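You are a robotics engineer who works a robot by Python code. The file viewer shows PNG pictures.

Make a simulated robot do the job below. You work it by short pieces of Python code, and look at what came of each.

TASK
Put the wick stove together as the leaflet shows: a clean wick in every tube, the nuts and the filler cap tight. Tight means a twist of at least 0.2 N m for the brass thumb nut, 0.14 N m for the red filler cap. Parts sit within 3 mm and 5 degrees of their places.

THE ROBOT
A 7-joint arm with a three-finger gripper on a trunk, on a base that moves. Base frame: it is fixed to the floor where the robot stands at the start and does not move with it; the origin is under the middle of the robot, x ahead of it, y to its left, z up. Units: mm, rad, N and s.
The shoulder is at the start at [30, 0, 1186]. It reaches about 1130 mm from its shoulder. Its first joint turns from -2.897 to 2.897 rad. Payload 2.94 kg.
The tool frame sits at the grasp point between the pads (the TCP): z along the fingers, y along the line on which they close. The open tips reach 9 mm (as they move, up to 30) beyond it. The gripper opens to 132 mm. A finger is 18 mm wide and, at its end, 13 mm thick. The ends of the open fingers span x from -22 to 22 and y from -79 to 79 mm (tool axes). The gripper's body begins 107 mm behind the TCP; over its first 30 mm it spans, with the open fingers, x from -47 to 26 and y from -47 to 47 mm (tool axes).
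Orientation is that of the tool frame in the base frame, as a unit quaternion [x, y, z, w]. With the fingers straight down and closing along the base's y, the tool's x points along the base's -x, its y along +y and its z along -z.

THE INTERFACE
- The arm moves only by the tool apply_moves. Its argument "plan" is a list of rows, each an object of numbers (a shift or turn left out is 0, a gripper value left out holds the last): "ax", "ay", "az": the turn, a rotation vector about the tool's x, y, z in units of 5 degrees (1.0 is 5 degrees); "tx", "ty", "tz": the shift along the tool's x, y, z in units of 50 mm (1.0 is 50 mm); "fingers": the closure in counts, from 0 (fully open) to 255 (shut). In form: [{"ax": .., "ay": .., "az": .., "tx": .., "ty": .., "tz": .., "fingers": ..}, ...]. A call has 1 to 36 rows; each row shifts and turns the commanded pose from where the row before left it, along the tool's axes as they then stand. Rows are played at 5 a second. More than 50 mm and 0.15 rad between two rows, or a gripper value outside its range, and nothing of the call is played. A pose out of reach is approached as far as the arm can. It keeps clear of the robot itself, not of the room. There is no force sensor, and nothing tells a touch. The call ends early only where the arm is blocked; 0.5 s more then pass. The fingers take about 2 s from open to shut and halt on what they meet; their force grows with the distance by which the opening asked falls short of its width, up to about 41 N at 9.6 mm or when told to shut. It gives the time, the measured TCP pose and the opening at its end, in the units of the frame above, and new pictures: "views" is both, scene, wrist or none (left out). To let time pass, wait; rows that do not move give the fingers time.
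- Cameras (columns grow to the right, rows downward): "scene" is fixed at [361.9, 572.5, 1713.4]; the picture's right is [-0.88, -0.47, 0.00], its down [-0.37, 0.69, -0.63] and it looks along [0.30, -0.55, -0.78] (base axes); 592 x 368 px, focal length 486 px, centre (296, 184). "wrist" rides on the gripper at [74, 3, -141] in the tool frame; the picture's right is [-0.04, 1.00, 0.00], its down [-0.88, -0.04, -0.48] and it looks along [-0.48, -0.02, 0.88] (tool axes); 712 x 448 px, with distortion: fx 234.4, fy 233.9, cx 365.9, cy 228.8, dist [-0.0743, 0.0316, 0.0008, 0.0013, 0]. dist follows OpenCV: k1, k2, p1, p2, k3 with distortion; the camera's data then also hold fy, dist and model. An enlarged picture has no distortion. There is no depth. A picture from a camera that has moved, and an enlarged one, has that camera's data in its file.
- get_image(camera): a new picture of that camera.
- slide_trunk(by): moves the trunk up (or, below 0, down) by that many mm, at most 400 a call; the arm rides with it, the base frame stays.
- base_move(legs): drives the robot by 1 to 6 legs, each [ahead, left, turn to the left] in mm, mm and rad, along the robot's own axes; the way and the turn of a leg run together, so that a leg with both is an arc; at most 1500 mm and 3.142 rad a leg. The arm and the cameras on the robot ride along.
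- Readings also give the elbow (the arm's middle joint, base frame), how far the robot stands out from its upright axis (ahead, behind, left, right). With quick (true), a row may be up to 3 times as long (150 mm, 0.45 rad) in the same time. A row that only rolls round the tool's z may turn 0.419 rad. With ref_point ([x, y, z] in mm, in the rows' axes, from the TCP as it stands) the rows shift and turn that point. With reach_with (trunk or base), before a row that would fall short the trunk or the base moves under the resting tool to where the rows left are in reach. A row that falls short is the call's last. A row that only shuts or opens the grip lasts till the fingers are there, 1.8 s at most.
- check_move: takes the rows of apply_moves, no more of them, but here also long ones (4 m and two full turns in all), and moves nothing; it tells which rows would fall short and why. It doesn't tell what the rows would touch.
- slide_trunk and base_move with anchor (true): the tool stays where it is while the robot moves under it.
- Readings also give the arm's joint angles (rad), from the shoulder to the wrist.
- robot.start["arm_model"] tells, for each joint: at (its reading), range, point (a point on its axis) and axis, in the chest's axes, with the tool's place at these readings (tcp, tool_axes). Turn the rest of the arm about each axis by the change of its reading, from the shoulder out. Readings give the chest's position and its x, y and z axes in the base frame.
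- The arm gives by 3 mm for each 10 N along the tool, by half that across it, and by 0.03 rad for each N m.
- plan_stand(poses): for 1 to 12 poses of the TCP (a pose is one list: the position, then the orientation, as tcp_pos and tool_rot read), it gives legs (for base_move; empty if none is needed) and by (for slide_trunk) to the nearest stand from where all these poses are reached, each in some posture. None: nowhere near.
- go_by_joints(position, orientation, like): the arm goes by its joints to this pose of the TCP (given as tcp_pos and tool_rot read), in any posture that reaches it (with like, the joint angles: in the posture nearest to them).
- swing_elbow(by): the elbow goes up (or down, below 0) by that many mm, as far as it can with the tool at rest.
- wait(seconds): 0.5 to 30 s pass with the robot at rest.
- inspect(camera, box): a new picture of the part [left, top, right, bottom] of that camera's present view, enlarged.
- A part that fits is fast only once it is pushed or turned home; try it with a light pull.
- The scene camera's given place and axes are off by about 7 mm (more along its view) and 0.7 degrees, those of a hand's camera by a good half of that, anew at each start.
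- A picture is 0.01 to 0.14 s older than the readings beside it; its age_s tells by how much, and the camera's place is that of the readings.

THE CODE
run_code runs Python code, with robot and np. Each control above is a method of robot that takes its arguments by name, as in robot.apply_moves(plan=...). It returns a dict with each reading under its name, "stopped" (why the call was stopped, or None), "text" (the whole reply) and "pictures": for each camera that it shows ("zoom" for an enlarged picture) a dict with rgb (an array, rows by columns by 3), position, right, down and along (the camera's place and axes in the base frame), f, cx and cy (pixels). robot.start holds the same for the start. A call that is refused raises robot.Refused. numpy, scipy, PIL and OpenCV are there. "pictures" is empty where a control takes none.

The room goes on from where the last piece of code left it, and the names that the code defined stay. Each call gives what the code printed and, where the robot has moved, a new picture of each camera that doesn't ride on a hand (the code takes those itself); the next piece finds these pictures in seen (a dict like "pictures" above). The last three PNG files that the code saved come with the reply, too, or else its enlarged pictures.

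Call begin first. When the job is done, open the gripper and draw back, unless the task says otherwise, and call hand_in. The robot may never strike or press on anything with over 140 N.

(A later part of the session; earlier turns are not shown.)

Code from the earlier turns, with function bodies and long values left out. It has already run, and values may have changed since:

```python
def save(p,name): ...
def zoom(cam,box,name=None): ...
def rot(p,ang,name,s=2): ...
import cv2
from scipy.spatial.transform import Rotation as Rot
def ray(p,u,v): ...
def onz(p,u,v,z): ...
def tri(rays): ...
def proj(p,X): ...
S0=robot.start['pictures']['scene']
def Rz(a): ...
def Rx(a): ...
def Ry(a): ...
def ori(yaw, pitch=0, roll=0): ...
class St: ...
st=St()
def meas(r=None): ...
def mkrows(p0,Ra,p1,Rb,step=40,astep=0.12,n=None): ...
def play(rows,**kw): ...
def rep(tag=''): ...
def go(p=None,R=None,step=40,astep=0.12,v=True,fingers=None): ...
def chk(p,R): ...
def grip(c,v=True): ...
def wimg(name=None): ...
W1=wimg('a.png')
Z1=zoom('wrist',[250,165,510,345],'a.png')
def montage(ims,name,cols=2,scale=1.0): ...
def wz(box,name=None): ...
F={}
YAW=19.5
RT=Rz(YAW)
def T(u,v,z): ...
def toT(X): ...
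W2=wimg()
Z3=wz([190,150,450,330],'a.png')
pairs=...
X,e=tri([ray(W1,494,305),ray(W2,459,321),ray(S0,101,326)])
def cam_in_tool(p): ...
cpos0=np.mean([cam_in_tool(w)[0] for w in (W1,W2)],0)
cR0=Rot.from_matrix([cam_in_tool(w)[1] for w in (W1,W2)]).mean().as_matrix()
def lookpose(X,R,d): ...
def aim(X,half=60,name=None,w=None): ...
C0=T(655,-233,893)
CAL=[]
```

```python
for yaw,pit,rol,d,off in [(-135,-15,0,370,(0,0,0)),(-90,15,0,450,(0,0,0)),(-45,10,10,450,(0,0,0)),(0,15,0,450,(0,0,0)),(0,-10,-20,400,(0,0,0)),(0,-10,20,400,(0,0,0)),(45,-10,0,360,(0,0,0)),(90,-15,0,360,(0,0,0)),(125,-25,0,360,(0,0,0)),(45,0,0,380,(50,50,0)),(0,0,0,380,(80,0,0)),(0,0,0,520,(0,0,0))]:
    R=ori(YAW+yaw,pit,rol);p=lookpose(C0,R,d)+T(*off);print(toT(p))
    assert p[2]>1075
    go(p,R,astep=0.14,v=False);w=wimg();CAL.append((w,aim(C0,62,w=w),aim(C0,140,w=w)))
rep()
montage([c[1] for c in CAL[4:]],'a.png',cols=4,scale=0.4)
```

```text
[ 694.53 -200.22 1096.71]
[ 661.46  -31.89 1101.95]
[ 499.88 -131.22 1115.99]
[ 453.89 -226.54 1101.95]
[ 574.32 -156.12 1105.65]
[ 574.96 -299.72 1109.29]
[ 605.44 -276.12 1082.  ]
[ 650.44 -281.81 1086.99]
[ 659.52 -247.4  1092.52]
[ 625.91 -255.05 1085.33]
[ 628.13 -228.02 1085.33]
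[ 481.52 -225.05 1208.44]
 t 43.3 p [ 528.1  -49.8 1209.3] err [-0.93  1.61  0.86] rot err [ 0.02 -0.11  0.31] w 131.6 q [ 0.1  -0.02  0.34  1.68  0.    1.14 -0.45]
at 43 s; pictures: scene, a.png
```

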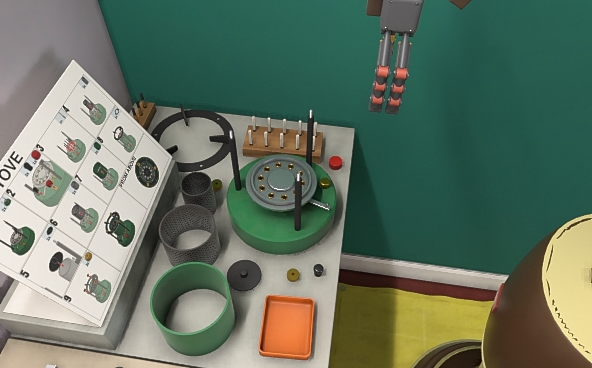

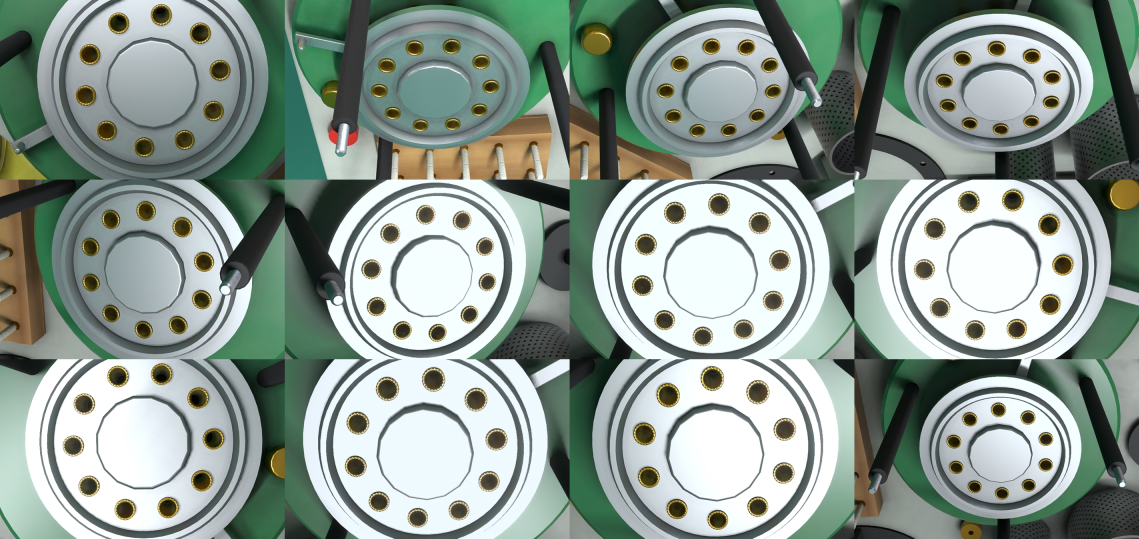

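```python
from scipy.optimize import least_squares
from scipy import ndimage as ndi
def goldblobs(p,C=None,rmm=6.5):
    C=C0 if C is None else C
    im=cv2.GaussianBlur(p['rgb'].astype(np.float32),(0,0),0.8)
    m=((im[...,0]-im[...,2])>18)|((im.max(2)<70)&(im[...,0]>im[...,2]+2))
    m=cv2.morphologyEx(m.astype(np.uint8),cv2.MORPH_CLOSE,np.ones((5,5),np.uint8))
    cs,_=cv2.findContours(m,cv2.RETR_EXTERNAL,cv2.CHAIN_APPROX_NONE);out=[]
    rp=p['f']*rmm/np.linalg.norm(C-p['position'])
    for c in cs:
        if len(c)<30: continue
        if c[:,0,1].min()<1 or c[:,0,1].max()>m.shape[0]-2: continue
        h=cv2.convexHull(c);mm=np.zeros_like(m);cv2.fillConvexPoly(mm,h,1)
        c2=cv2.findContours(mm,cv2.RETR_EXTERNAL,cv2.CHAIN_APPROX_NONE)[0][0]
        (u,v),(a,b),an=cv2.fitEllipse(c2)
        if not 0.75<max(a,b)/2/rp<1.35 or min(a,b)/max(a,b)<0.55: continue
        X=onz(p,u,v,C[2])
        if 28<np.linalg.norm(X-C)<58: out.append((u,v,max(a,b)/2/rp*rmm,X))
    return out
OBS=[]
for i,c in enumerate(CAL):
    b=goldblobs(c[1]);Xs=np.array([x[3] for x in b])
    A=np.c_[2*Xs[:,:2],np.ones(len(Xs))];s=np.linalg.lstsq(A,(Xs[:,:2]**2).sum(1),rcond=None)[0];cen=s[:2];rad=np.sqrt(s[2]+cen@cen)
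    ang=np.degrees(np.arctan2(Xs[:,1]-cen[1],Xs[:,0]-cen[0]))-YAW
    print(i,len(b),toT([*cen,0])[:2],round(rad,2),round(np.mean([x[2] for x in b]),2),np.round(np.mean((ang+18)%36-18),2), cam_in_tool(c[0])[0], c[0]['position']-c[1]['position'])
    for x,a in zip(b,ang): OBS.append((i,int(np.round(a/36))%10,x[0],x[1]))
```

```text
0 10 [ 659.13 -231.79] 47.07 7.17 -0.12 [  72.97    2.85 -142.55] [0. 0. 0.]
1 9 [ 656.7  -231.38] 47.6 7.23 -0.19 [  74.23    4.13 -142.68] [0. 0. 0.]
2 10 [ 659.21 -231.15] 47.12 7.18 -0.28 [  73.48    2.54 -141.51] [0. 0. 0.]
3 10 [ 662.86 -232.09] 47.28 7.22 -0.13 [  74.46    4.26 -141.69] [0. 0. 0.]
4 10 [ 662.55 -233.17] 47.15 7.24 -0.21 [  74.39    2.4  -140.76] [0. 0. 0.]
5 10 [ 661.43 -229.44] 46.59 7.07 -0.02 [  74.32    1.81 -140.  ] [0. 0. 0.]
6 10 [ 659.58 -229.56] 46.66 7.17 -0.19 [  74.      3.06 -141.63] [0. 0. 0.]
7 10 [ 656.9  -231.78] 46.58 7.21 -0.18 [  74.72    3.28 -140.07] [0. 0. 0.]
8 10 [ 656.34 -231.88] 46.89 7.15 -0.35 [  74.9     2.85 -141.56] [0. 0. 0.]
9 10 [ 659.33 -230.44] 47.42 7.09 -0.12 [  74.12    4.71 -142.72] [0. 0. 0.]
10 10 [ 657.35 -233.82] 47.01 7.07 -0.2 [  72.79    3.26 -139.56] [0. 0. 0.]
11 10 [ 657.42 -235.36] 47.2 7.26 -0.23 [  73.99    2.75 -141.43] [0. 0. 0.]
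12 10 [ 658.75 -237.3 ] 47.29 7.27 -0.14 [  74.83    3.72 -139.98] [0. 0. 0.]
13 10 [ 656.83 -233.99] 47.17 7.31 -0.22 [  72.51    2.58 -141.83] [0. 0. 0.]
14 10 [ 656.8  -231.73] 46.99 7.45 -0.5 [  73.27    2.89 -139.38] [0. 0. 0.]
15 10 [ 658.37 -231.42] 46.65 7.17 -0.15 [  73.62    2.23 -142.05] [0. 0. 0.]
at 43 s; pictures: none, as the robot has not moved
```

```python
def camR(p): 
    C=np.stack([p['right'],p['down'],p['along']],1);U,_,Vt=np.linalg.svd(C);return U@Vt
def corr(p,he,dp=None):
    q=dict(p);C=camR(p);pos=np.array(p['position'])+C@he[:3];C=C@Rot.from_rotvec(np.radians(he[3:6])).as_matrix()
    if dp is not None:
        pos=pos+dp[:3];C=Rot.from_rotvec(np.radians(dp[3:])).as_matrix()@C
    q['position']=pos;q['right'],q['down'],q['along']=C.T;return q
def tubes(g):
    a=np.radians(YAW+g[4]+36*np.arange(10));return np.c_[g[0]+g[3]*np.cos(a),g[1]+g[3]*np.sin(a),np.full(10,g[2])]
O=np.array(OBS);N=len(CAL)
def res(x,sp,sr):
    he=x[:6];Xs=tubes(x[6:11]);out=[]
    for i in range(N):
        dp=x[11+6*i:17+6*i];o=O[O[:,0]==i];q=corr(CAL[i][1],he,dp)
        out+=list(((proj(q,Xs[o[:,1].astype(int)])-o[:,2:4])/0.7).ravel());out+=list(dp[:3]/sp)+list(dp[3:]/sr)
    return np.array(out+list(he[:3]/4)+list(he[3:]/0.4))
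x0=np.r_[np.zeros(6),C0,47,0,np.zeros(6*N)]
for sp,sr in[(0.5,0.1),(0.1,0.02)]:
    s=least_squares(res,x0,args=(sp,sr),loss='soft_l1');x=s.x
    cov=np.linalg.inv(s.jac.T@s.jac)
    print('he',x[:6],'g',toT(x[6:9]),x[9:11],'cost',s.cost,len(s.fun));print('sd',np.sqrt(np.diag(cov))[:11]);print('dp std',x[11:].reshape(-1,6).std(0))
    if sp==0.5: xa=x.copy();print(x[11:].reshape(-1,6))
```

```text
he [-1.    1.26  6.81 -0.23 -0.13 -0.16] g [ 659.77 -233.47  895.41] [46.07 -0.05] cost 25.590116888794327 420
sd [0.79 0.7  2.16 0.09 0.12 0.2  0.3  0.26 1.04 0.22 0.22]
dp std [0.27 0.17 0.59 0.04 0.08 0.08]
[[-0.39  0.   -0.02  0.01  0.1  -0.03]
 [ 0.42  0.02 -1.85  0.   -0.08 -0.02]
 [ 0.13  0.28  0.11  0.04 -0.04  0.07]
 [-0.3  -0.07 -0.51  0.02  0.1  -0.07]
 [ 0.13 -0.01  0.05 -0.01 -0.03  0.01]
 [ 0.36 -0.31  0.23 -0.1  -0.15 -0.04]
 [-0.01 -0.16  0.29 -0.05 -0.09  0.  ]
 [-0.04  0.17  0.32  0.04 -0.06  0.02]
 [ 0.37 -0.02  0.06 -0.03 -0.09  0.08]
 [-0.08  0.24 -1.06 -0.    0.11  0.  ]
 [-0.21 -0.12  0.66  0.01  0.03  0.01]
 [ 0.22 -0.01 -0.08 -0.01 -0.07  0.01]
 [ 0.26  0.34 -0.13  0.09 -0.08 -0.05]
 [-0.12 -0.1  -0.31 -0.06  0.05  0.04]
 [-0.34 -0.15  0.45 -0.03  0.02  0.28]
 [-0.4  -0.04  0.1  -0.    0.07 -0.01]]
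he [-0.81  0.1   3.97 -0.4  -0.16  0.07] g [ 659.53 -233.44  895.22] [46.47 -0.3 ] cost 121.12566145669958 420
sd [0.43 0.5  0.83 0.08 0.07 0.12 0.11 0.08 0.38 0.1  0.12]
dp std [0.1  0.07 0.05 0.05 0.1  0.01]
at 43 s; pictures: none, as the robot has not moved
```

```python
HE=xa[:6].copy();G=xa[6:11].copy();C0=G[:3].copy()
CV=[corr(CAL[i][2],HE,xa[11+6*i:17+6*i]) for i in range(N)]
def wimg(name=None):
    p=robot.get_image(camera='wrist')['pictures']['wrist']; p['tool']=meas();q=corr(p,HE);q['raw']=p
    if name: save(p,name)
    return q
def wz(box,name=None):
    p=zoom('wrist',np.round(box),name);p['tool']=meas();q=corr(p,HE);q['raw']=p;return q
def crop(p,X,half=100,s=1):
    u,v=np.round(proj(p,X)).astype(int);im=np.pad(p['rgb'],((half,half),(half,half),(0,0)))
    u=np.clip(u,0,p['rgb'].shape[1]);v=np.clip(v,0,p['rgb'].shape[0])
    c=im[v:v+2*half,u:u+2*half];return cv2.resize(c,None,fx=s,fy=s,interpolation=cv2.INTER_CUBIC)
go(T(450,-200,960),ori(YAW,10))
w=wimg('b.png');A1=[aim(X,60,w=w) for X in (T(545,-205,865),T(560,-275,857),T(560,-70,790),T(550,-400,790))]
montage(A1,'a.png')
```

```text
t 45.8 p [491.4 -35.2 957.1] err [ 0.45  3.12 -2.9 ] rot err [-0.05 -0.25  0.02] w 131.6 q [ 0.12  0.02  0.68  1.94  0.22  0.36 -0.66]
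at 46 s; pictures: scene, b.png, a.png
```

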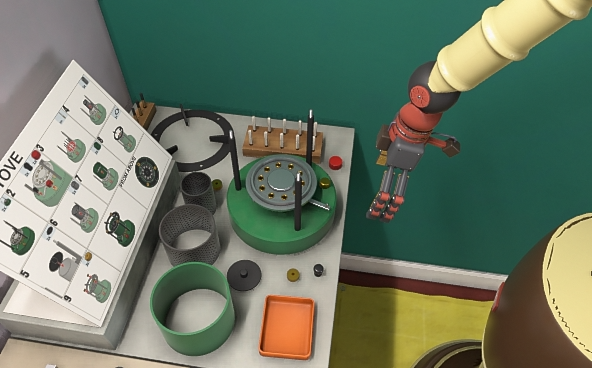

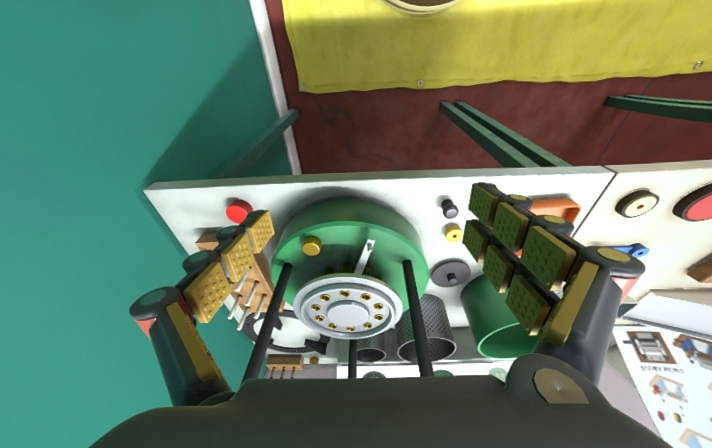

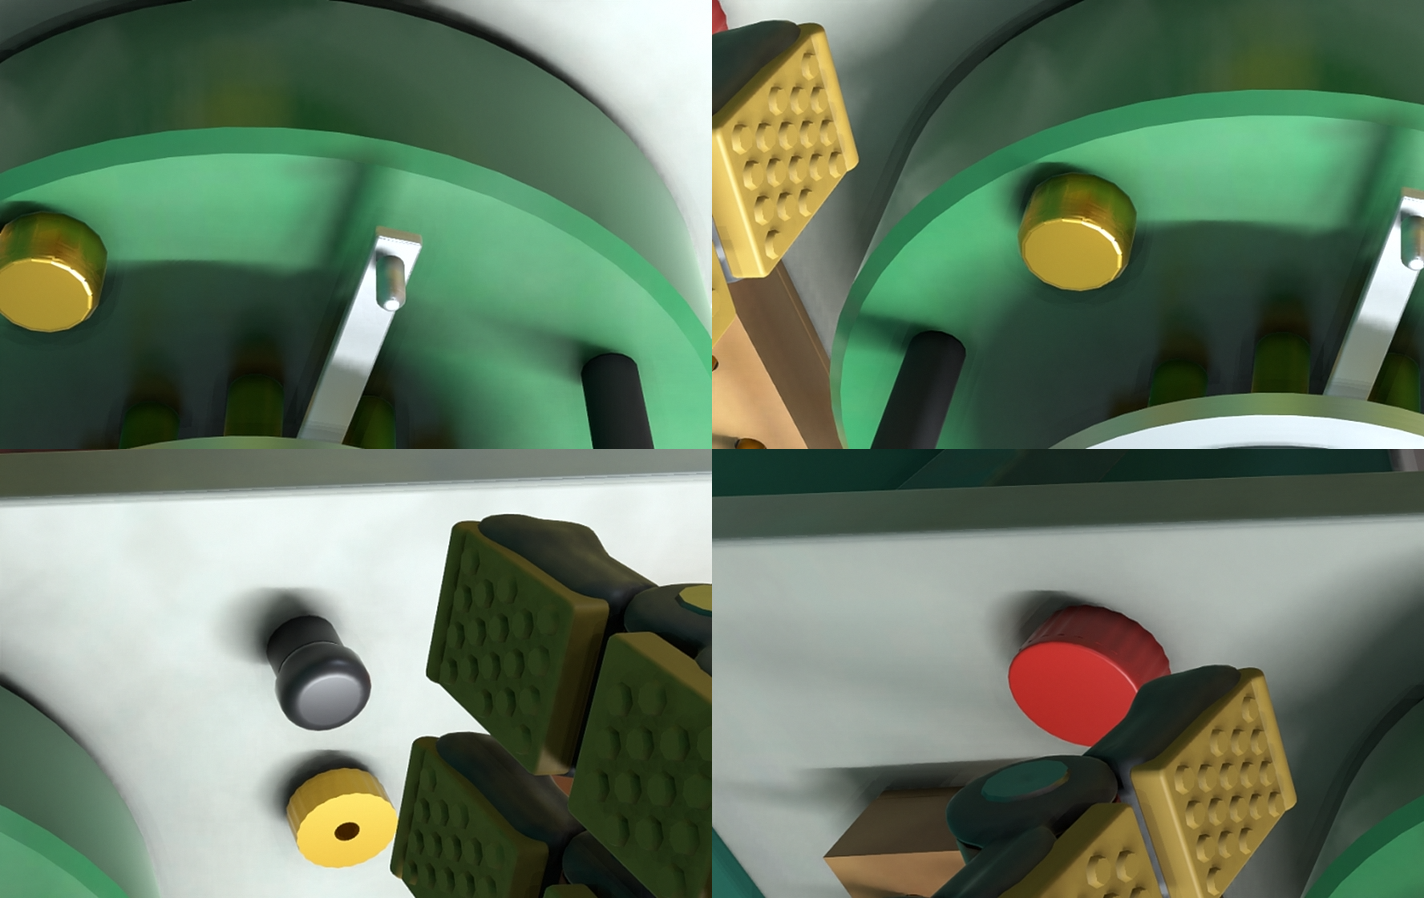

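```python
pin=T(545,-205,865);fil=T(560,-275,857);knob=T(560,-70,790);cap=T(550,-400,790);blk=T(700,-430,830)
go(T(470,-140,940),ori(YAW,-5));w=wimg();A2=[aim(X,60,w=w) for X in (pin,fil,knob,cap)]
go(T(440,-330,940),ori(YAW,12));w=wimg();A3=[aim(X,60,w=w) for X in (pin,fil,knob,cap)];B3=aim(blk,90,w=w)
go(T(440,-330,1090),ori(YAW,0));go(T(570,-400,1090),ori(YAW,-10));w=wimg();A4=[aim(X,60,w=w) for X in (pin,fil,knob,cap)];B4=aim(blk,90,w=w)
montage([A2[0],A2[2],A3[3],B3,A4[3],B4],'a.png')
```

```text
t 47.1 p [490.2  26.2 940.3] err [0.43 1.28 0.3 ] rot err [-0.14 -0.25  0.23] w 131.6 q [-0.07  0.19  0.59  1.81 -0.04  0.62 -0.24]
 t 48.8 p [ 526.9 -163.5  939.5] err [ 1.98  0.7  -0.5 ] rot err [ 0.17 -0.09 -0.03] w 131.6 q [ 0.39  0.15  0.68  1.76  0.36  0.41 -1.05]
 t 50.2 p [ 524.5 -164.6 1089.6] err [-0.42 -0.4  -0.4 ] rot err [0.09 0.13 0.08] w 131.6 q [ 0.32  0.1   0.45  1.71  0.    0.89 -0.67]
 t 51.6 p [ 669.3 -187.1 1089.8] err [-1.53 -0.31 -0.2 ] rot err [-0.05  0.12  0.03] w 131.6 q [ 0.24  0.56  0.28  1.19 -0.1   1.26 -0.55]
at 52 s; pictures: scene, a.png
```

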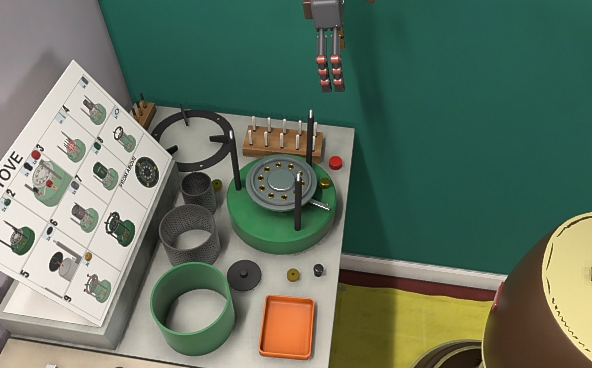

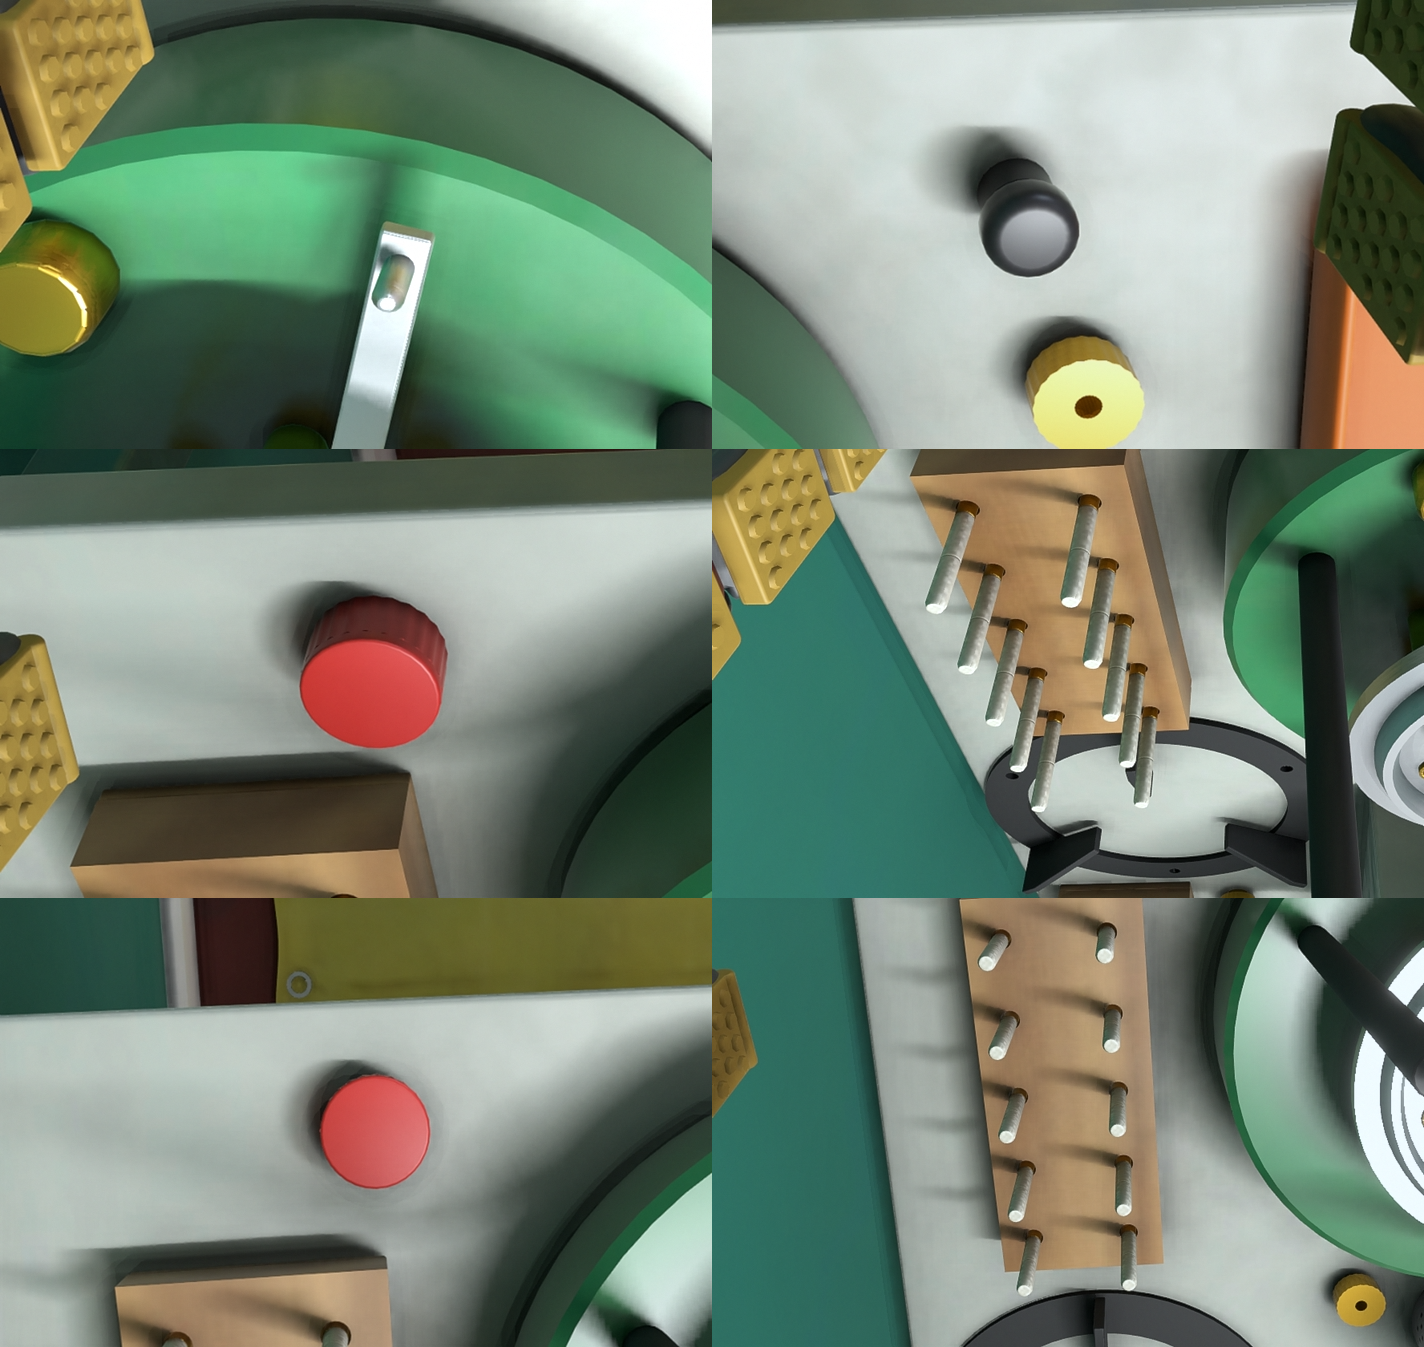

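```python
def TR(*obs,name=''):
    X,e=tri([ray(p,u%712 if mod else u,v%449 if mod else v) for p,u,v,mod in [(o+(True,))[:4] for o in obs]]);print(name,toT(X),e);return X
pin=TR((A1[0],391,303),(A2[0],386,303),name='pin top')
TR((A1[0],390,267),(A2[0],399,268),name='pin base')
knob=TR((A1[2],329,694),(A2[2],1028,237),name='knob top')
nut1=TR((A1[2],347,830),(A2[2],1088,406),name='nut top')
cap=TR((A3[3],371,693),(A4[3],375,1131),name='cap top')
fil=TR((A1[1],1072,254),(A2[0],32,308),name='filler')
t3=[(937,607),(967,668),(994,720),(1018,767),(1039,808),(1071,601),(1093,663),(1111,716),(1128,763),(1142,804)]
t4=[(987,964),(998,1053),(1007,1136),(1016,1215),(1025,1290),(1105,956),(1111,1045),(1117,1130),(1123,1210),(1129,1284)]
h3=[(967,508),(994,570),(1017,625),(1037,674),(1055,717),(1089,501),(1107,565),(1124,620),(1138,668),(1150,712)]
WT=[TR((B3,*a),(B4,*b),name='wick') for a,b in zip(t3,t4)]
TR((B3,1189,729),(B4,1163,1263),name='blk');TR((A3[3],400,848),(A4[3],387,1273),name='blk');TR((A3[3],410,773),(A4[3],384,1256),name='blk bottom')
montage([A3[0],A4[0],A3[1],A4[1]],'a.png',scale=0.7)
```

```text
pin top [ 554.24 -198.86  878.68] [0.1, 0.1]
pin base [ 554.15 -198.81  867.87] [0.29, 0.29]
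knob top [554.74 -80.85 805.39] [0.37, 0.37]
nut top [608.8  -62.02 794.32] [0.17, 0.17]
cap top [ 550.76 -395.59  796.87] [0.79, 0.79]
filler [ 565.79 -275.16  860.71] [0.29, 0.29]
wick [ 613.69 -460.45  859.03] [0.86, 0.86]
wick [ 653.51 -459.33  859.47] [1.18, 1.18]
wick [ 693.38 -458.39  859.42] [1.0, 1.0]
wick [ 733.33 -457.13  860.1 ] [0.81, 0.81]
wick [ 773.64 -455.88  860.43] [0.83, 0.83]
wick [ 612.17 -410.2   859.39] [0.83, 0.83]
wick [ 651.87 -409.09  859.85] [0.52, 0.52]
wick [ 692.35 -408.23  859.64] [0.61, 0.61]
wick [ 732.83 -406.95  859.83] [0.44, 0.44]
wick [ 772.21 -405.71  860.43] [0.52, 0.52]
blk [ 792.44 -387.98  810.87] [0.43, 0.43]
blk [ 593.21 -393.42  808.11] [0.77, 0.77]
blk bottom [ 591.99 -393.8   780.25] [0.65, 0.65]
at 52 s; pictures: a.png
```

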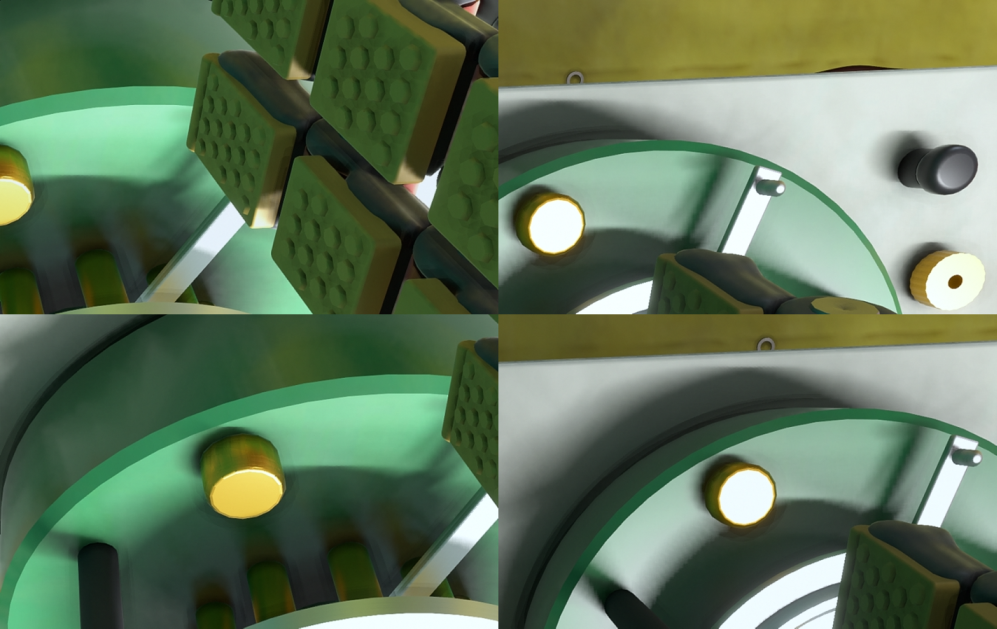

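```python
def circ(c,r,n=72,a0=0,a1=360):
    a=np.radians(np.linspace(a0,a1,n,endpoint=False));return np.c_[c[0]+r*np.cos(a),c[1]+r*np.sin(a),np.full(n,c[2])]
def edgepts(p,P,P2,k,sign=0,thr=6):
    # P model pts, P2 pts moved outward; returns image edge pts and normals
    uv=proj(p,P);t=np.roll(uv,-1,0)-np.roll(uv,1,0);n=np.c_[t[:,1],-t[:,0]];n/=np.linalg.norm(n,axis=1)[:,None]+1e-9
    n*=np.sign(((proj(p,P2)-uv)*n).sum(1))[:,None]
    im=cv2.GaussianBlur(p['rgb'].astype(np.float32),(0,0),0.8);s=np.arange(-k,k+.01,0.25)
    xy=uv[:,None,:]+n[:,None,:]*s[None,:,None]
    ok=(xy[...,0].min(1)>1)&(xy[...,0].max(1)<im.shape[1]-2)&(xy[...,1].min(1)>1)&(xy[...,1].max(1)<im.shape[0]-2)
    pr=cv2.remap(im,xy[...,0].astype(np.float32),xy[...,1].astype(np.float32),cv2.INTER_CUBIC)
    g=(pr[:,4:]-pr[:,:-4]);gm=np.linalg.norm(g,axis=2)/1.7
    if sign: gm=np.maximum(0,sign*g.mean(2))
    j=gm.argmax(1);ok&=(gm.max(1)>thr)&(j>0)&(j<gm.shape[1]-1)
    return uv+n*s[2:-2][j][:,None],n,ok
def fitcirc(views,c,r,ks=(3,2,1),fix={},sign=0,name='',v=True,n=72):
    x=np.r_[c,r].astype(float)
    for k in ks:
        D=[]
        for p in views:
            if (x[:3]-p['position'])@p['along']<50: continue
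            kk=max(2,k*p['f']/np.linalg.norm(x[:3]-p['position']))
            D.append((p,)+edgepts(p,circ(x[:3],x[3],n),circ(x[:3],x[3]+1,n),kk,sign))
        def f(y):
            out=[(((proj(p,circ(y[:3],y[3],n))-e)*nn).sum(1)*np.linalg.norm(y[:3]-p['position'])/p['f'])[ok] for p,e,nn,ok in D]
            return np.concatenate(out+[np.array([(y[i]-val)*3]*30) for i,val in fix.items()])
        s=least_squares(f,x,loss='cauchy',f_scale=0.3);x=s.x
    if v: print(name,toT(x[:3]),'r',round(x[3],2),'med',round(float(np.median(abs(s.fun))),2),len(s.fun))
    return x
def draw(p,curves,col=(255,0,255),im=None):
    im=p['rgb'].copy() if im is None else im
    for P in curves:
        uv=np.atleast_2d(proj(p,P))
        if len(uv)==1: cv2.drawMarker(im,tuple(int(round(a)) for a in uv[0]),col,cv2.MARKER_CROSS,9,1)
        else: cv2.polylines(im,[np.round(uv*16).astype(np.int32)],True,col,1,cv2.LINE_AA,4)
    return im
# rod tips, from hand-picked points
montage([CV[0],CV[2],CV[7],CV[14]],'a.png')
```

```text
at 52 s; pictures: a.png
```

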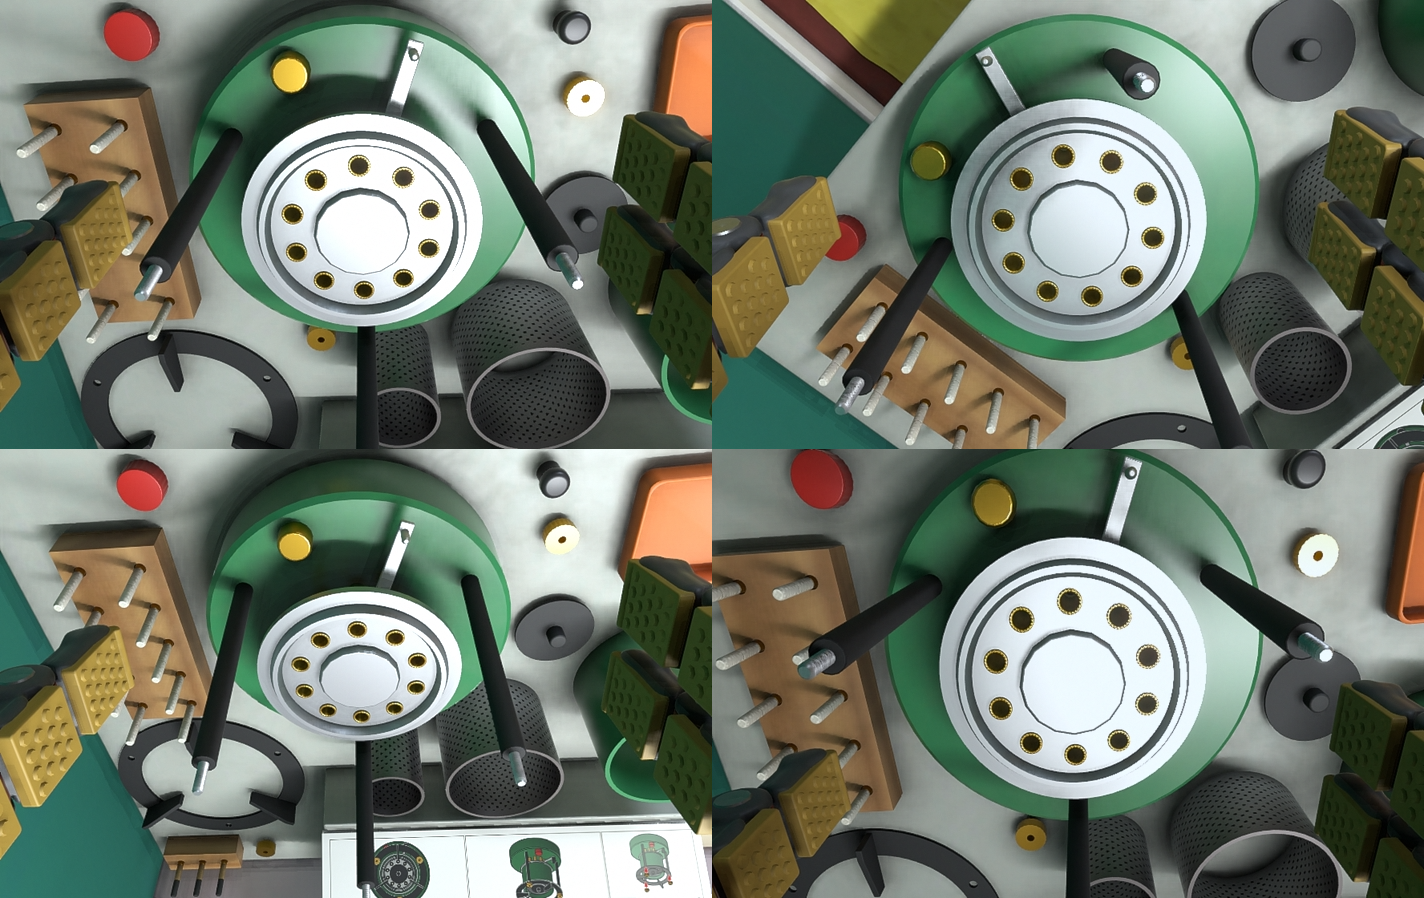

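```python
a,b,c,d=CV[0],CV[2],CV[7],CV[14]
rodL=TR((a,577,284),(b,1146,86),(c,521,782),(d,1326,655),name='rodL tip')
rodR=TR((a,141,295),(b,843,408),(c,198,790),(d,806,672),name='rodR tip')
TR((a,563,257),(b,1142,78),(c,514,756),(d,1306,639),name='rodL shoulder')
TR((a,156,271),(b,859,385),(c,205,762),(d,827,657),name='rodR shoulder')
TR((a,486,128),(b,1115,59),(c,470,582),(d,1211,572),name='rodL base')
pin=TR((a,414,55),(b,986,62),(d,1131,473),(A1[0],391,303),(A2[0],386,303),name='pin')
nut2=TR((a,321,340),(d,1030,837),(b,1187,356),name='nut2')
discK=TR((a,587,222),(b,1310,49),(c,558,638),(d,1318,701),name='disc knob')
fitcirc(CV,[*C0[:2],895],77,name='burner outer')
fitcirc(CV,[*C0[:2],901],63,ks=(2,1,.7),name='burner ridge out')
fitcirc(CV,[*C0[:2],901],60,ks=(2,1,.7),name='burner ridge in')
fitcirc(CV,[*C0[:2],901],28,ks=(2,1,.7),name='boss')
fitcirc(CV,[*C0[:2],846],123,name='tank')
filc=fitcirc(CV+[A1[1],A3[1],A4[1]],fil,10,ks=(2,1),name='filler')
capc=fitcirc(CV+[A3[3],A4[3]],cap,16,ks=(2,1),name='cap')
fitcirc(CV+[A1[2],A2[2]],nut1,13,ks=(2,1),name='nut')
fitcirc(CV+[A1[2],A2[2]],knob-[0,0,5],10,ks=(2,1),name='knob')
TR((a,538,399),(c,504,782),name='outer');TR((b,1301,370),(c,394,795),name='inner')
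for p,(u,v) in [(a,(468,399)),(a,(610,399))]: print(toT(onz(p,u,v,880)))
for p,(u,v) in [(b,(1251-712,370)),(b,(1351-712,370))]: print(toT(onz(p,u,v,880)))
```

```text
rodL tip [ 609.69 -146.79 1033.64] [0.25, 0.43, 0.47, 0.56]
rodR tip [ 610.21 -320.31 1031.84] [0.36, 0.14, 0.35, 0.04]
rodL shoulder [ 609.08 -146.59 1015.53] [0.44, 0.68, 0.73, 0.15]
rodR shoulder [ 610.47 -320.41 1013.46] [0.43, 1.15, 1.02, 0.48]
rodL base [ 609.28 -146.62  847.34] [0.63, 1.39, 0.59, 1.52]
pin [ 553.3  -198.8   879.33] [1.22, 0.52, 0.27, 0.33, 0.41]
nut2 [ 827.21 -277.9   799.68] [0.47, 0.71, 0.24]
disc knob [710.94 -46.91 798.61] [0.42, 0.35, 0.67, 0.59]
burner outer [ 659.75 -233.6   893.75] r 78.23 med 0.15 1115
burner ridge out [ 659.74 -233.64  901.64] r 61.96 med 0.15 1101
burner ridge in [ 659.8  -233.61  894.53] r 58.97 med 0.16 921
boss [ 659.86 -233.42  899.84] r 29.02 med 0.16 1101
tank [ 659.75 -233.6   846.97] r 121.19 med 0.16 859
filler [ 565.58 -275.13  860.84] r 10.81 med 0.2 1208
cap [ 548.82 -395.74  799.54] r 16.8 med 0.19 855
nut [606.23 -63.69 796.77] r 13.6 med 0.22 818
knob [554.02 -81.06 801.92] r 11.0 med 0.23 734
outer [834.2  -94.52 873.62] [0.29, 0.29]
inner [ 848.53 -206.52  876.22] [1.93, 1.93]
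[ 825.98 -153.12  880.  ]
[829.68 -38.62 880.  ]
[ 821.6  -231.28  880.  ]
[ 871.81 -184.22  880.  ]
at 52 s; pictures: none, as the robot has not moved
```

```python
cp=np.mean([cam_in_tool(c[0])[0] for c in CAL],0);cR=Rot.from_matrix([cam_in_tool(c[0])[1] for c in CAL]).mean().as_matrix()
print(cp,np.std([cam_in_tool(c[0])[0] for c in CAL],0),np.degrees(np.std([Rot.from_matrix(cam_in_tool(c[0])[1]@cR.T).as_rotvec() for c in CAL],0)))
def toolcam(p):
    q=dict(p);q['position']=cp;q['right'],q['down'],q['along']=cR.T;return corr(q,HE)
print(toolcam(F[180])['position'])
def onplane(p,u,v,ax,val):
    o,d=ray(p,u,v);return o+d*(val-o[ax])/d[ax]
for key,pts in {180:[(229,141,9),(235,235,-9),(467,53,22),(467,147,4),(464,204,-4)],220:[(1003-712,141,9),(1113-712,59,22)],255:[(340,66,22)]}.items():
    for u,v,xx in pts: print(key,onplane(toolcam(F[key]),u,v,0,xx))
for p,u,v,xx in[(A1[1],820-712,25,9),(A1[1],858-712,166,-9),(A1[2],454,523-449,22),(A1[2],427,676-449,4),(A1[2],413,741-449,-4),(A1[2],391,872-449,-22)]: print(onplane(toolcam(p),u,v,0,xx))
SZ=zoom('scene',[225,100,345,235],'a.png')
```

```text
[  73.91    3.08 -141.21] [0.71 0.76 1.08] [0.06 0.08 0.11]
[  69.61    1.9  -135.82]
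180 [  9.   -19.26  26.86]
180 [ -9.   -20.01  28.42]
180 [22.   19.9  27.56]
180 [ 4.   20.78 32.92]
180 [-4.   19.78 26.94]
220 [ 9.   -8.93 25.76]
220 [22.    9.3  25.71]
255 [22.   -0.34 23.25]
[  9.   -66.75   6.12]
[ -9.   -66.15   4.96]
[22.   67.    6.61]
[ 4.   66.99  6.26]
[-4.   66.45  5.58]
[-22.    66.6    5.32]
at 52 s; pictures: a.png
```

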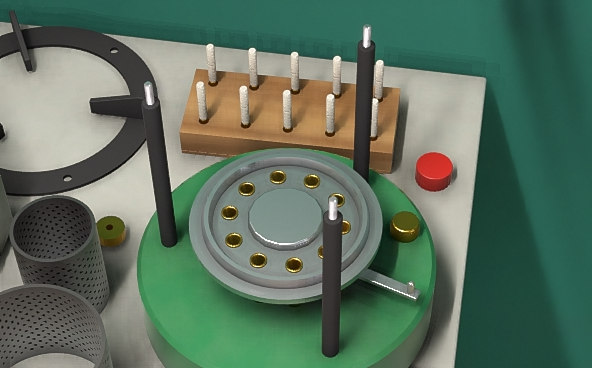

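```python
RODS=[C0+Rz(YAW+a)@np.array([100,0,0]) for a in (0,120,-120)]
for r_ in RODS: r_[2]=1033
bl=goldblobs(SZ);Tb=tubes(G);so=[]
for u,v,_,X in bl:
    k=np.argmin(np.linalg.norm(Tb-X,axis=1));so.append((Tb[k],u,v))
so+=[(RODS[0],149.5,84.5),(RODS[1],332.5,199),(RODS[2],367,27),(capc[:3],434,166),(filc[:3],405,222),(nut2,109,227),(WT[0],380,62),(WT[4],210.5,46),(WT[9],200.5,84),(pin,411.5,285)]
def rs(h): 
    q=corr(SZ,h);return np.r_[np.concatenate([(proj(q,X)-[u,v])/0.7 for X,u,v in so]),h[:3]/7,h[3:]/0.7]
s=least_squares(rs,np.zeros(6),loss='soft_l1');HS=s.x;print(HS,len(so),s.fun[:-6].reshape(-1,2)*0.7)
def sz(X,half=50,name=None):
    u,v=proj(corr(S0,HS),X);h=half*368/592;u=np.clip(u,half,592-half);v=np.clip(v,h,368-h)
    p=zoom('scene',np.round([u-half,v-h,u+half,v+h]),name);q=corr(p,HS);q['tool']=meas();return q
def tipz(w): return 30-56.6+np.sqrt(56.6**2-(w/2-22)**2)
go(T(450,-100,1090),ori(YAW,0));grip(190)
Pm=T(450,-60,1040);vd=Pm+[0,0,80]-S0['position'];vd/=np.linalg.norm(vd)
zz=np.array([0,0,-1.]);zz-=vd*(zz@vd);zz/=np.linalg.norm(zz)
Ra=np.stack([np.cross(-vd,zz),-vd,zz],1);Rb=np.stack([-vd,np.cross(zz,-vd),zz],1)
print(chk(Pm,Ra),chk(Pm,Rb))
```

```text
[  2.77  -0.76 -12.2   -0.2    0.22  -0.44] 18 [[ 0.06  0.3 ]
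 [ 0.05  0.11]
 [ 0.01  0.08]
 [ 0.22  0.  ]
 [-1.21  0.94]
 [ 0.67  0.21]
 [ 0.52  0.16]
 [ 0.46  0.01]
 [-1.57 -0.77]
 [-0.11  0.17]
 [ 0.54 -0.08]
 [ 1.59  0.09]
 [ 0.71 -0.12]
 [ 2.72 -1.74]
 [-1.83  1.51]
 [-2.04 -0.02]
 [-2.15 -0.23]
 [-0.69 -1.8 ]]
 t 54.4 p [ 457.3   58.7 1089.7] err [-0.27  2.75 -0.3 ] rot err [ 0.21  0.15 -0.27] w 131.6 q [-0.13 -0.11  0.5   1.93  0.    0.83 -0.21]
grip 190 w 34.2
every row is in reach every row is in reach
at 56 s; pictures: scene
```

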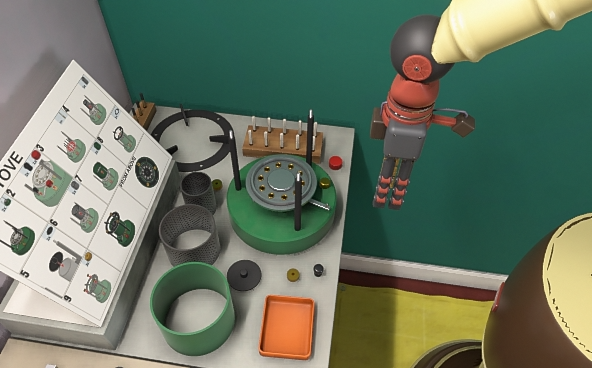

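```python
def toolgrid(plane,half=105,zc=-95):
    t,R=meas();p=sz(t+R@[0,0,zc],half);
    # rectify on the tool plane: 2 px per mm
    a=np.arange(-130,130,0.5);z=np.arange(-270,45,0.5);A,Z=np.meshgrid(a,z)
    P=np.stack([A,0*A,Z],-1) if plane=='xz' else np.stack([0*A,A,Z],-1)
    uv=proj(p,P.reshape(-1,3)@R.T+t).reshape(*A.shape,2).astype(np.float32)
    im=cv2.remap(p['rgb'],uv[...,0],uv[...,1],cv2.INTER_CUBIC)
    for g in range(-120,121,20):
        cv2.line(im,((g+130)*2,0),((g+130)*2,im.shape[0]),(255,255,0) if g else (255,0,0),1);cv2.putText(im,str(g),((g+130)*2-12,12),0,0.35,(255,255,255),1)
    for g in range(-260,41,20):
        cv2.line(im,(0,(g+270)*2),(im.shape[1],(g+270)*2),(255,255,0) if g else (255,0,0),1);cv2.putText(im,str(g),(2,(g+270)*2-2),0,0.35,(255,255,255),1)
    return im
go(Pm,Ra);i1=toolgrid('xz',135,-110)
go(Pm,Rb);i2=toolgrid('yz',135,-110);grip(0);i3=toolgrid('yz',135,-110)
montage([i1,i2,i3],'a.png',cols=3)
```

```text
t 58.5 p [ 443.7   94.4 1041.6] err [-0.52  0.75  1.6 ] rot err [-0.16 -0.27 -0.1 ] w 34.2 q [ 0.24  0.12  0.66  1.83  0.88  1.17 -1.04]
 t 61.8 p [ 444.4   94.4 1041. ] err [0.18 0.75 1.  ] rot err [ 0.01 -0.04  0.37] w 34.2 q [0.24 0.22 0.5  1.92 0.89 1.15 0.5 ]
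grip 0 w 131.4
at 64 s; pictures: scene, a.png
```

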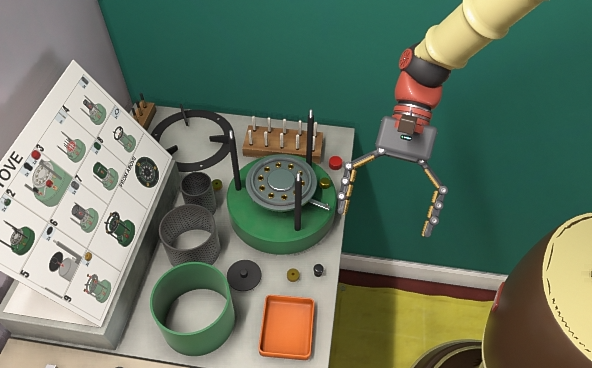

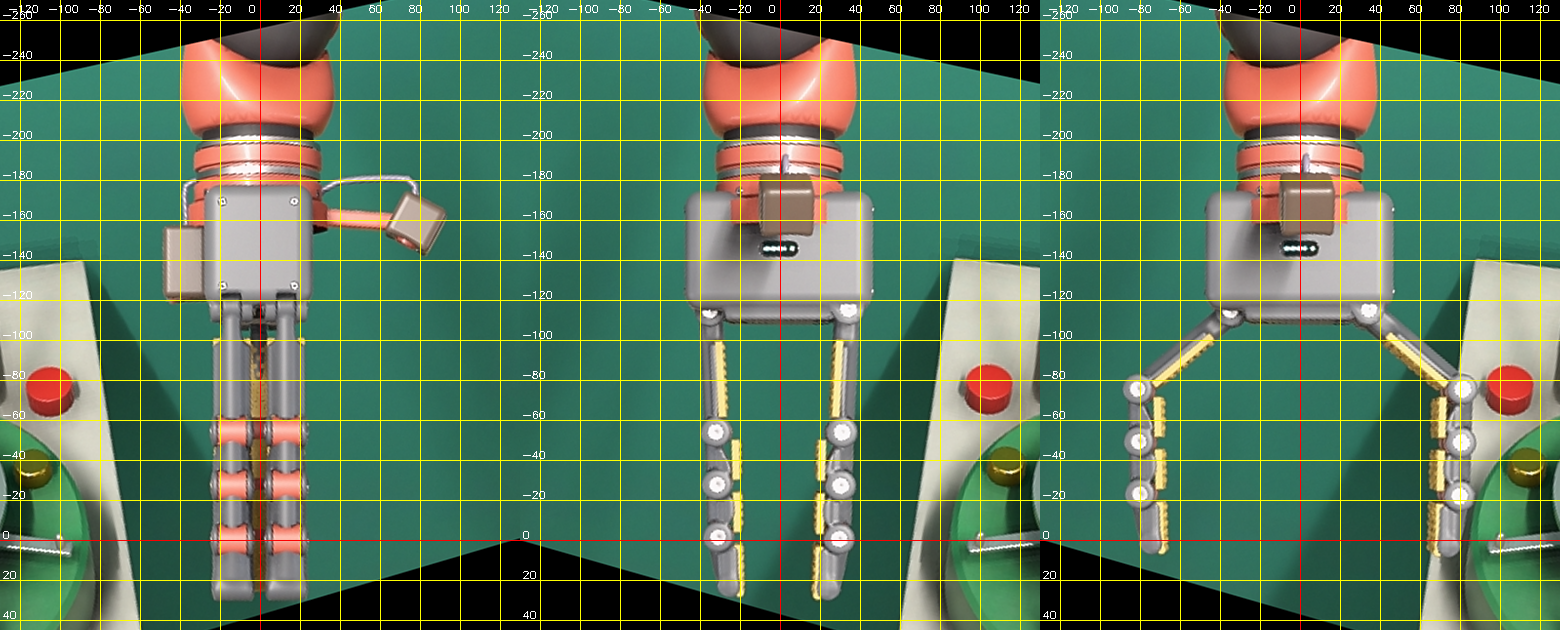

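```python
go(T(450,-100,1100),ori(YAW,0))
go(T(740,-60,1100),ori(YAW,-10));w=wimg();V1=[aim(T(830,-150,860),110,w=w),aim(T(790,60,850),110,w=w)]
go(T(800,-90,1120),ori(YAW,35));w=wimg();L=[aim(T(1030,-200,1040),90,w=w),aim(T(1030,-40,1040),90,w=w),aim(T(970,-200,930),90,w=w),aim(T(970,-40,930),90,w=w)]
montage([l['rgb'][::-1,::-1] for l in L],'a.png')
go(T(800,-90,1120),ori(YAW,0));go(T(830,-400,1100),ori(YAW,0));w=wimg();V2=[aim(T(830,-150,860),110,w=w),aim(T(960,-420,800),110,w=w)]
montage(V1+V2,'b.png')
```

```text
t 67.2 p [ 458.2   56.1 1099.6] err [ 0.63  0.15 -0.4 ] rot err [-0.09 -0.13  0.31] w 131.4 q [-0.13 -0.09  0.44  1.96 -0.    0.84 -0.21]
 t 70.0 p [ 718.   191.7 1098.8] err [ 0.42  1.24 -1.2 ] rot err [-0.01 -0.11  0.03] w 131.4 q [-0.28  0.74  0.17  1.   -0.01  1.4  -0.06]
 t 72.5 p [ 782.7  182.2 1119.7] err [-1.46 -0.01 -0.3 ] rot err [-0.05 -0.19 -0.1 ] w 131.4 q [-0.21  0.32  0.43  1.42  0.2   0.36 -0.29]
 t 74.2 p [ 782.9  182.  1119.8] err [-1.26 -0.21 -0.2 ] rot err [0.11 0.02 0.31] w 131.4 q [-0.24  0.78  0.13  0.91  0.    1.31 -0.11]
 t 76.3 p [ 880.1  -21.9 1108.3] err [-35.82  78.1    8.3 ] rot err [ 0.13 -0.09  0.31] w 131.4 q [ 0.03  1.34 -0.13  0.25  0.    1.69 -0.37]
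at 76 s; pictures: scene, a.png, b.png
```

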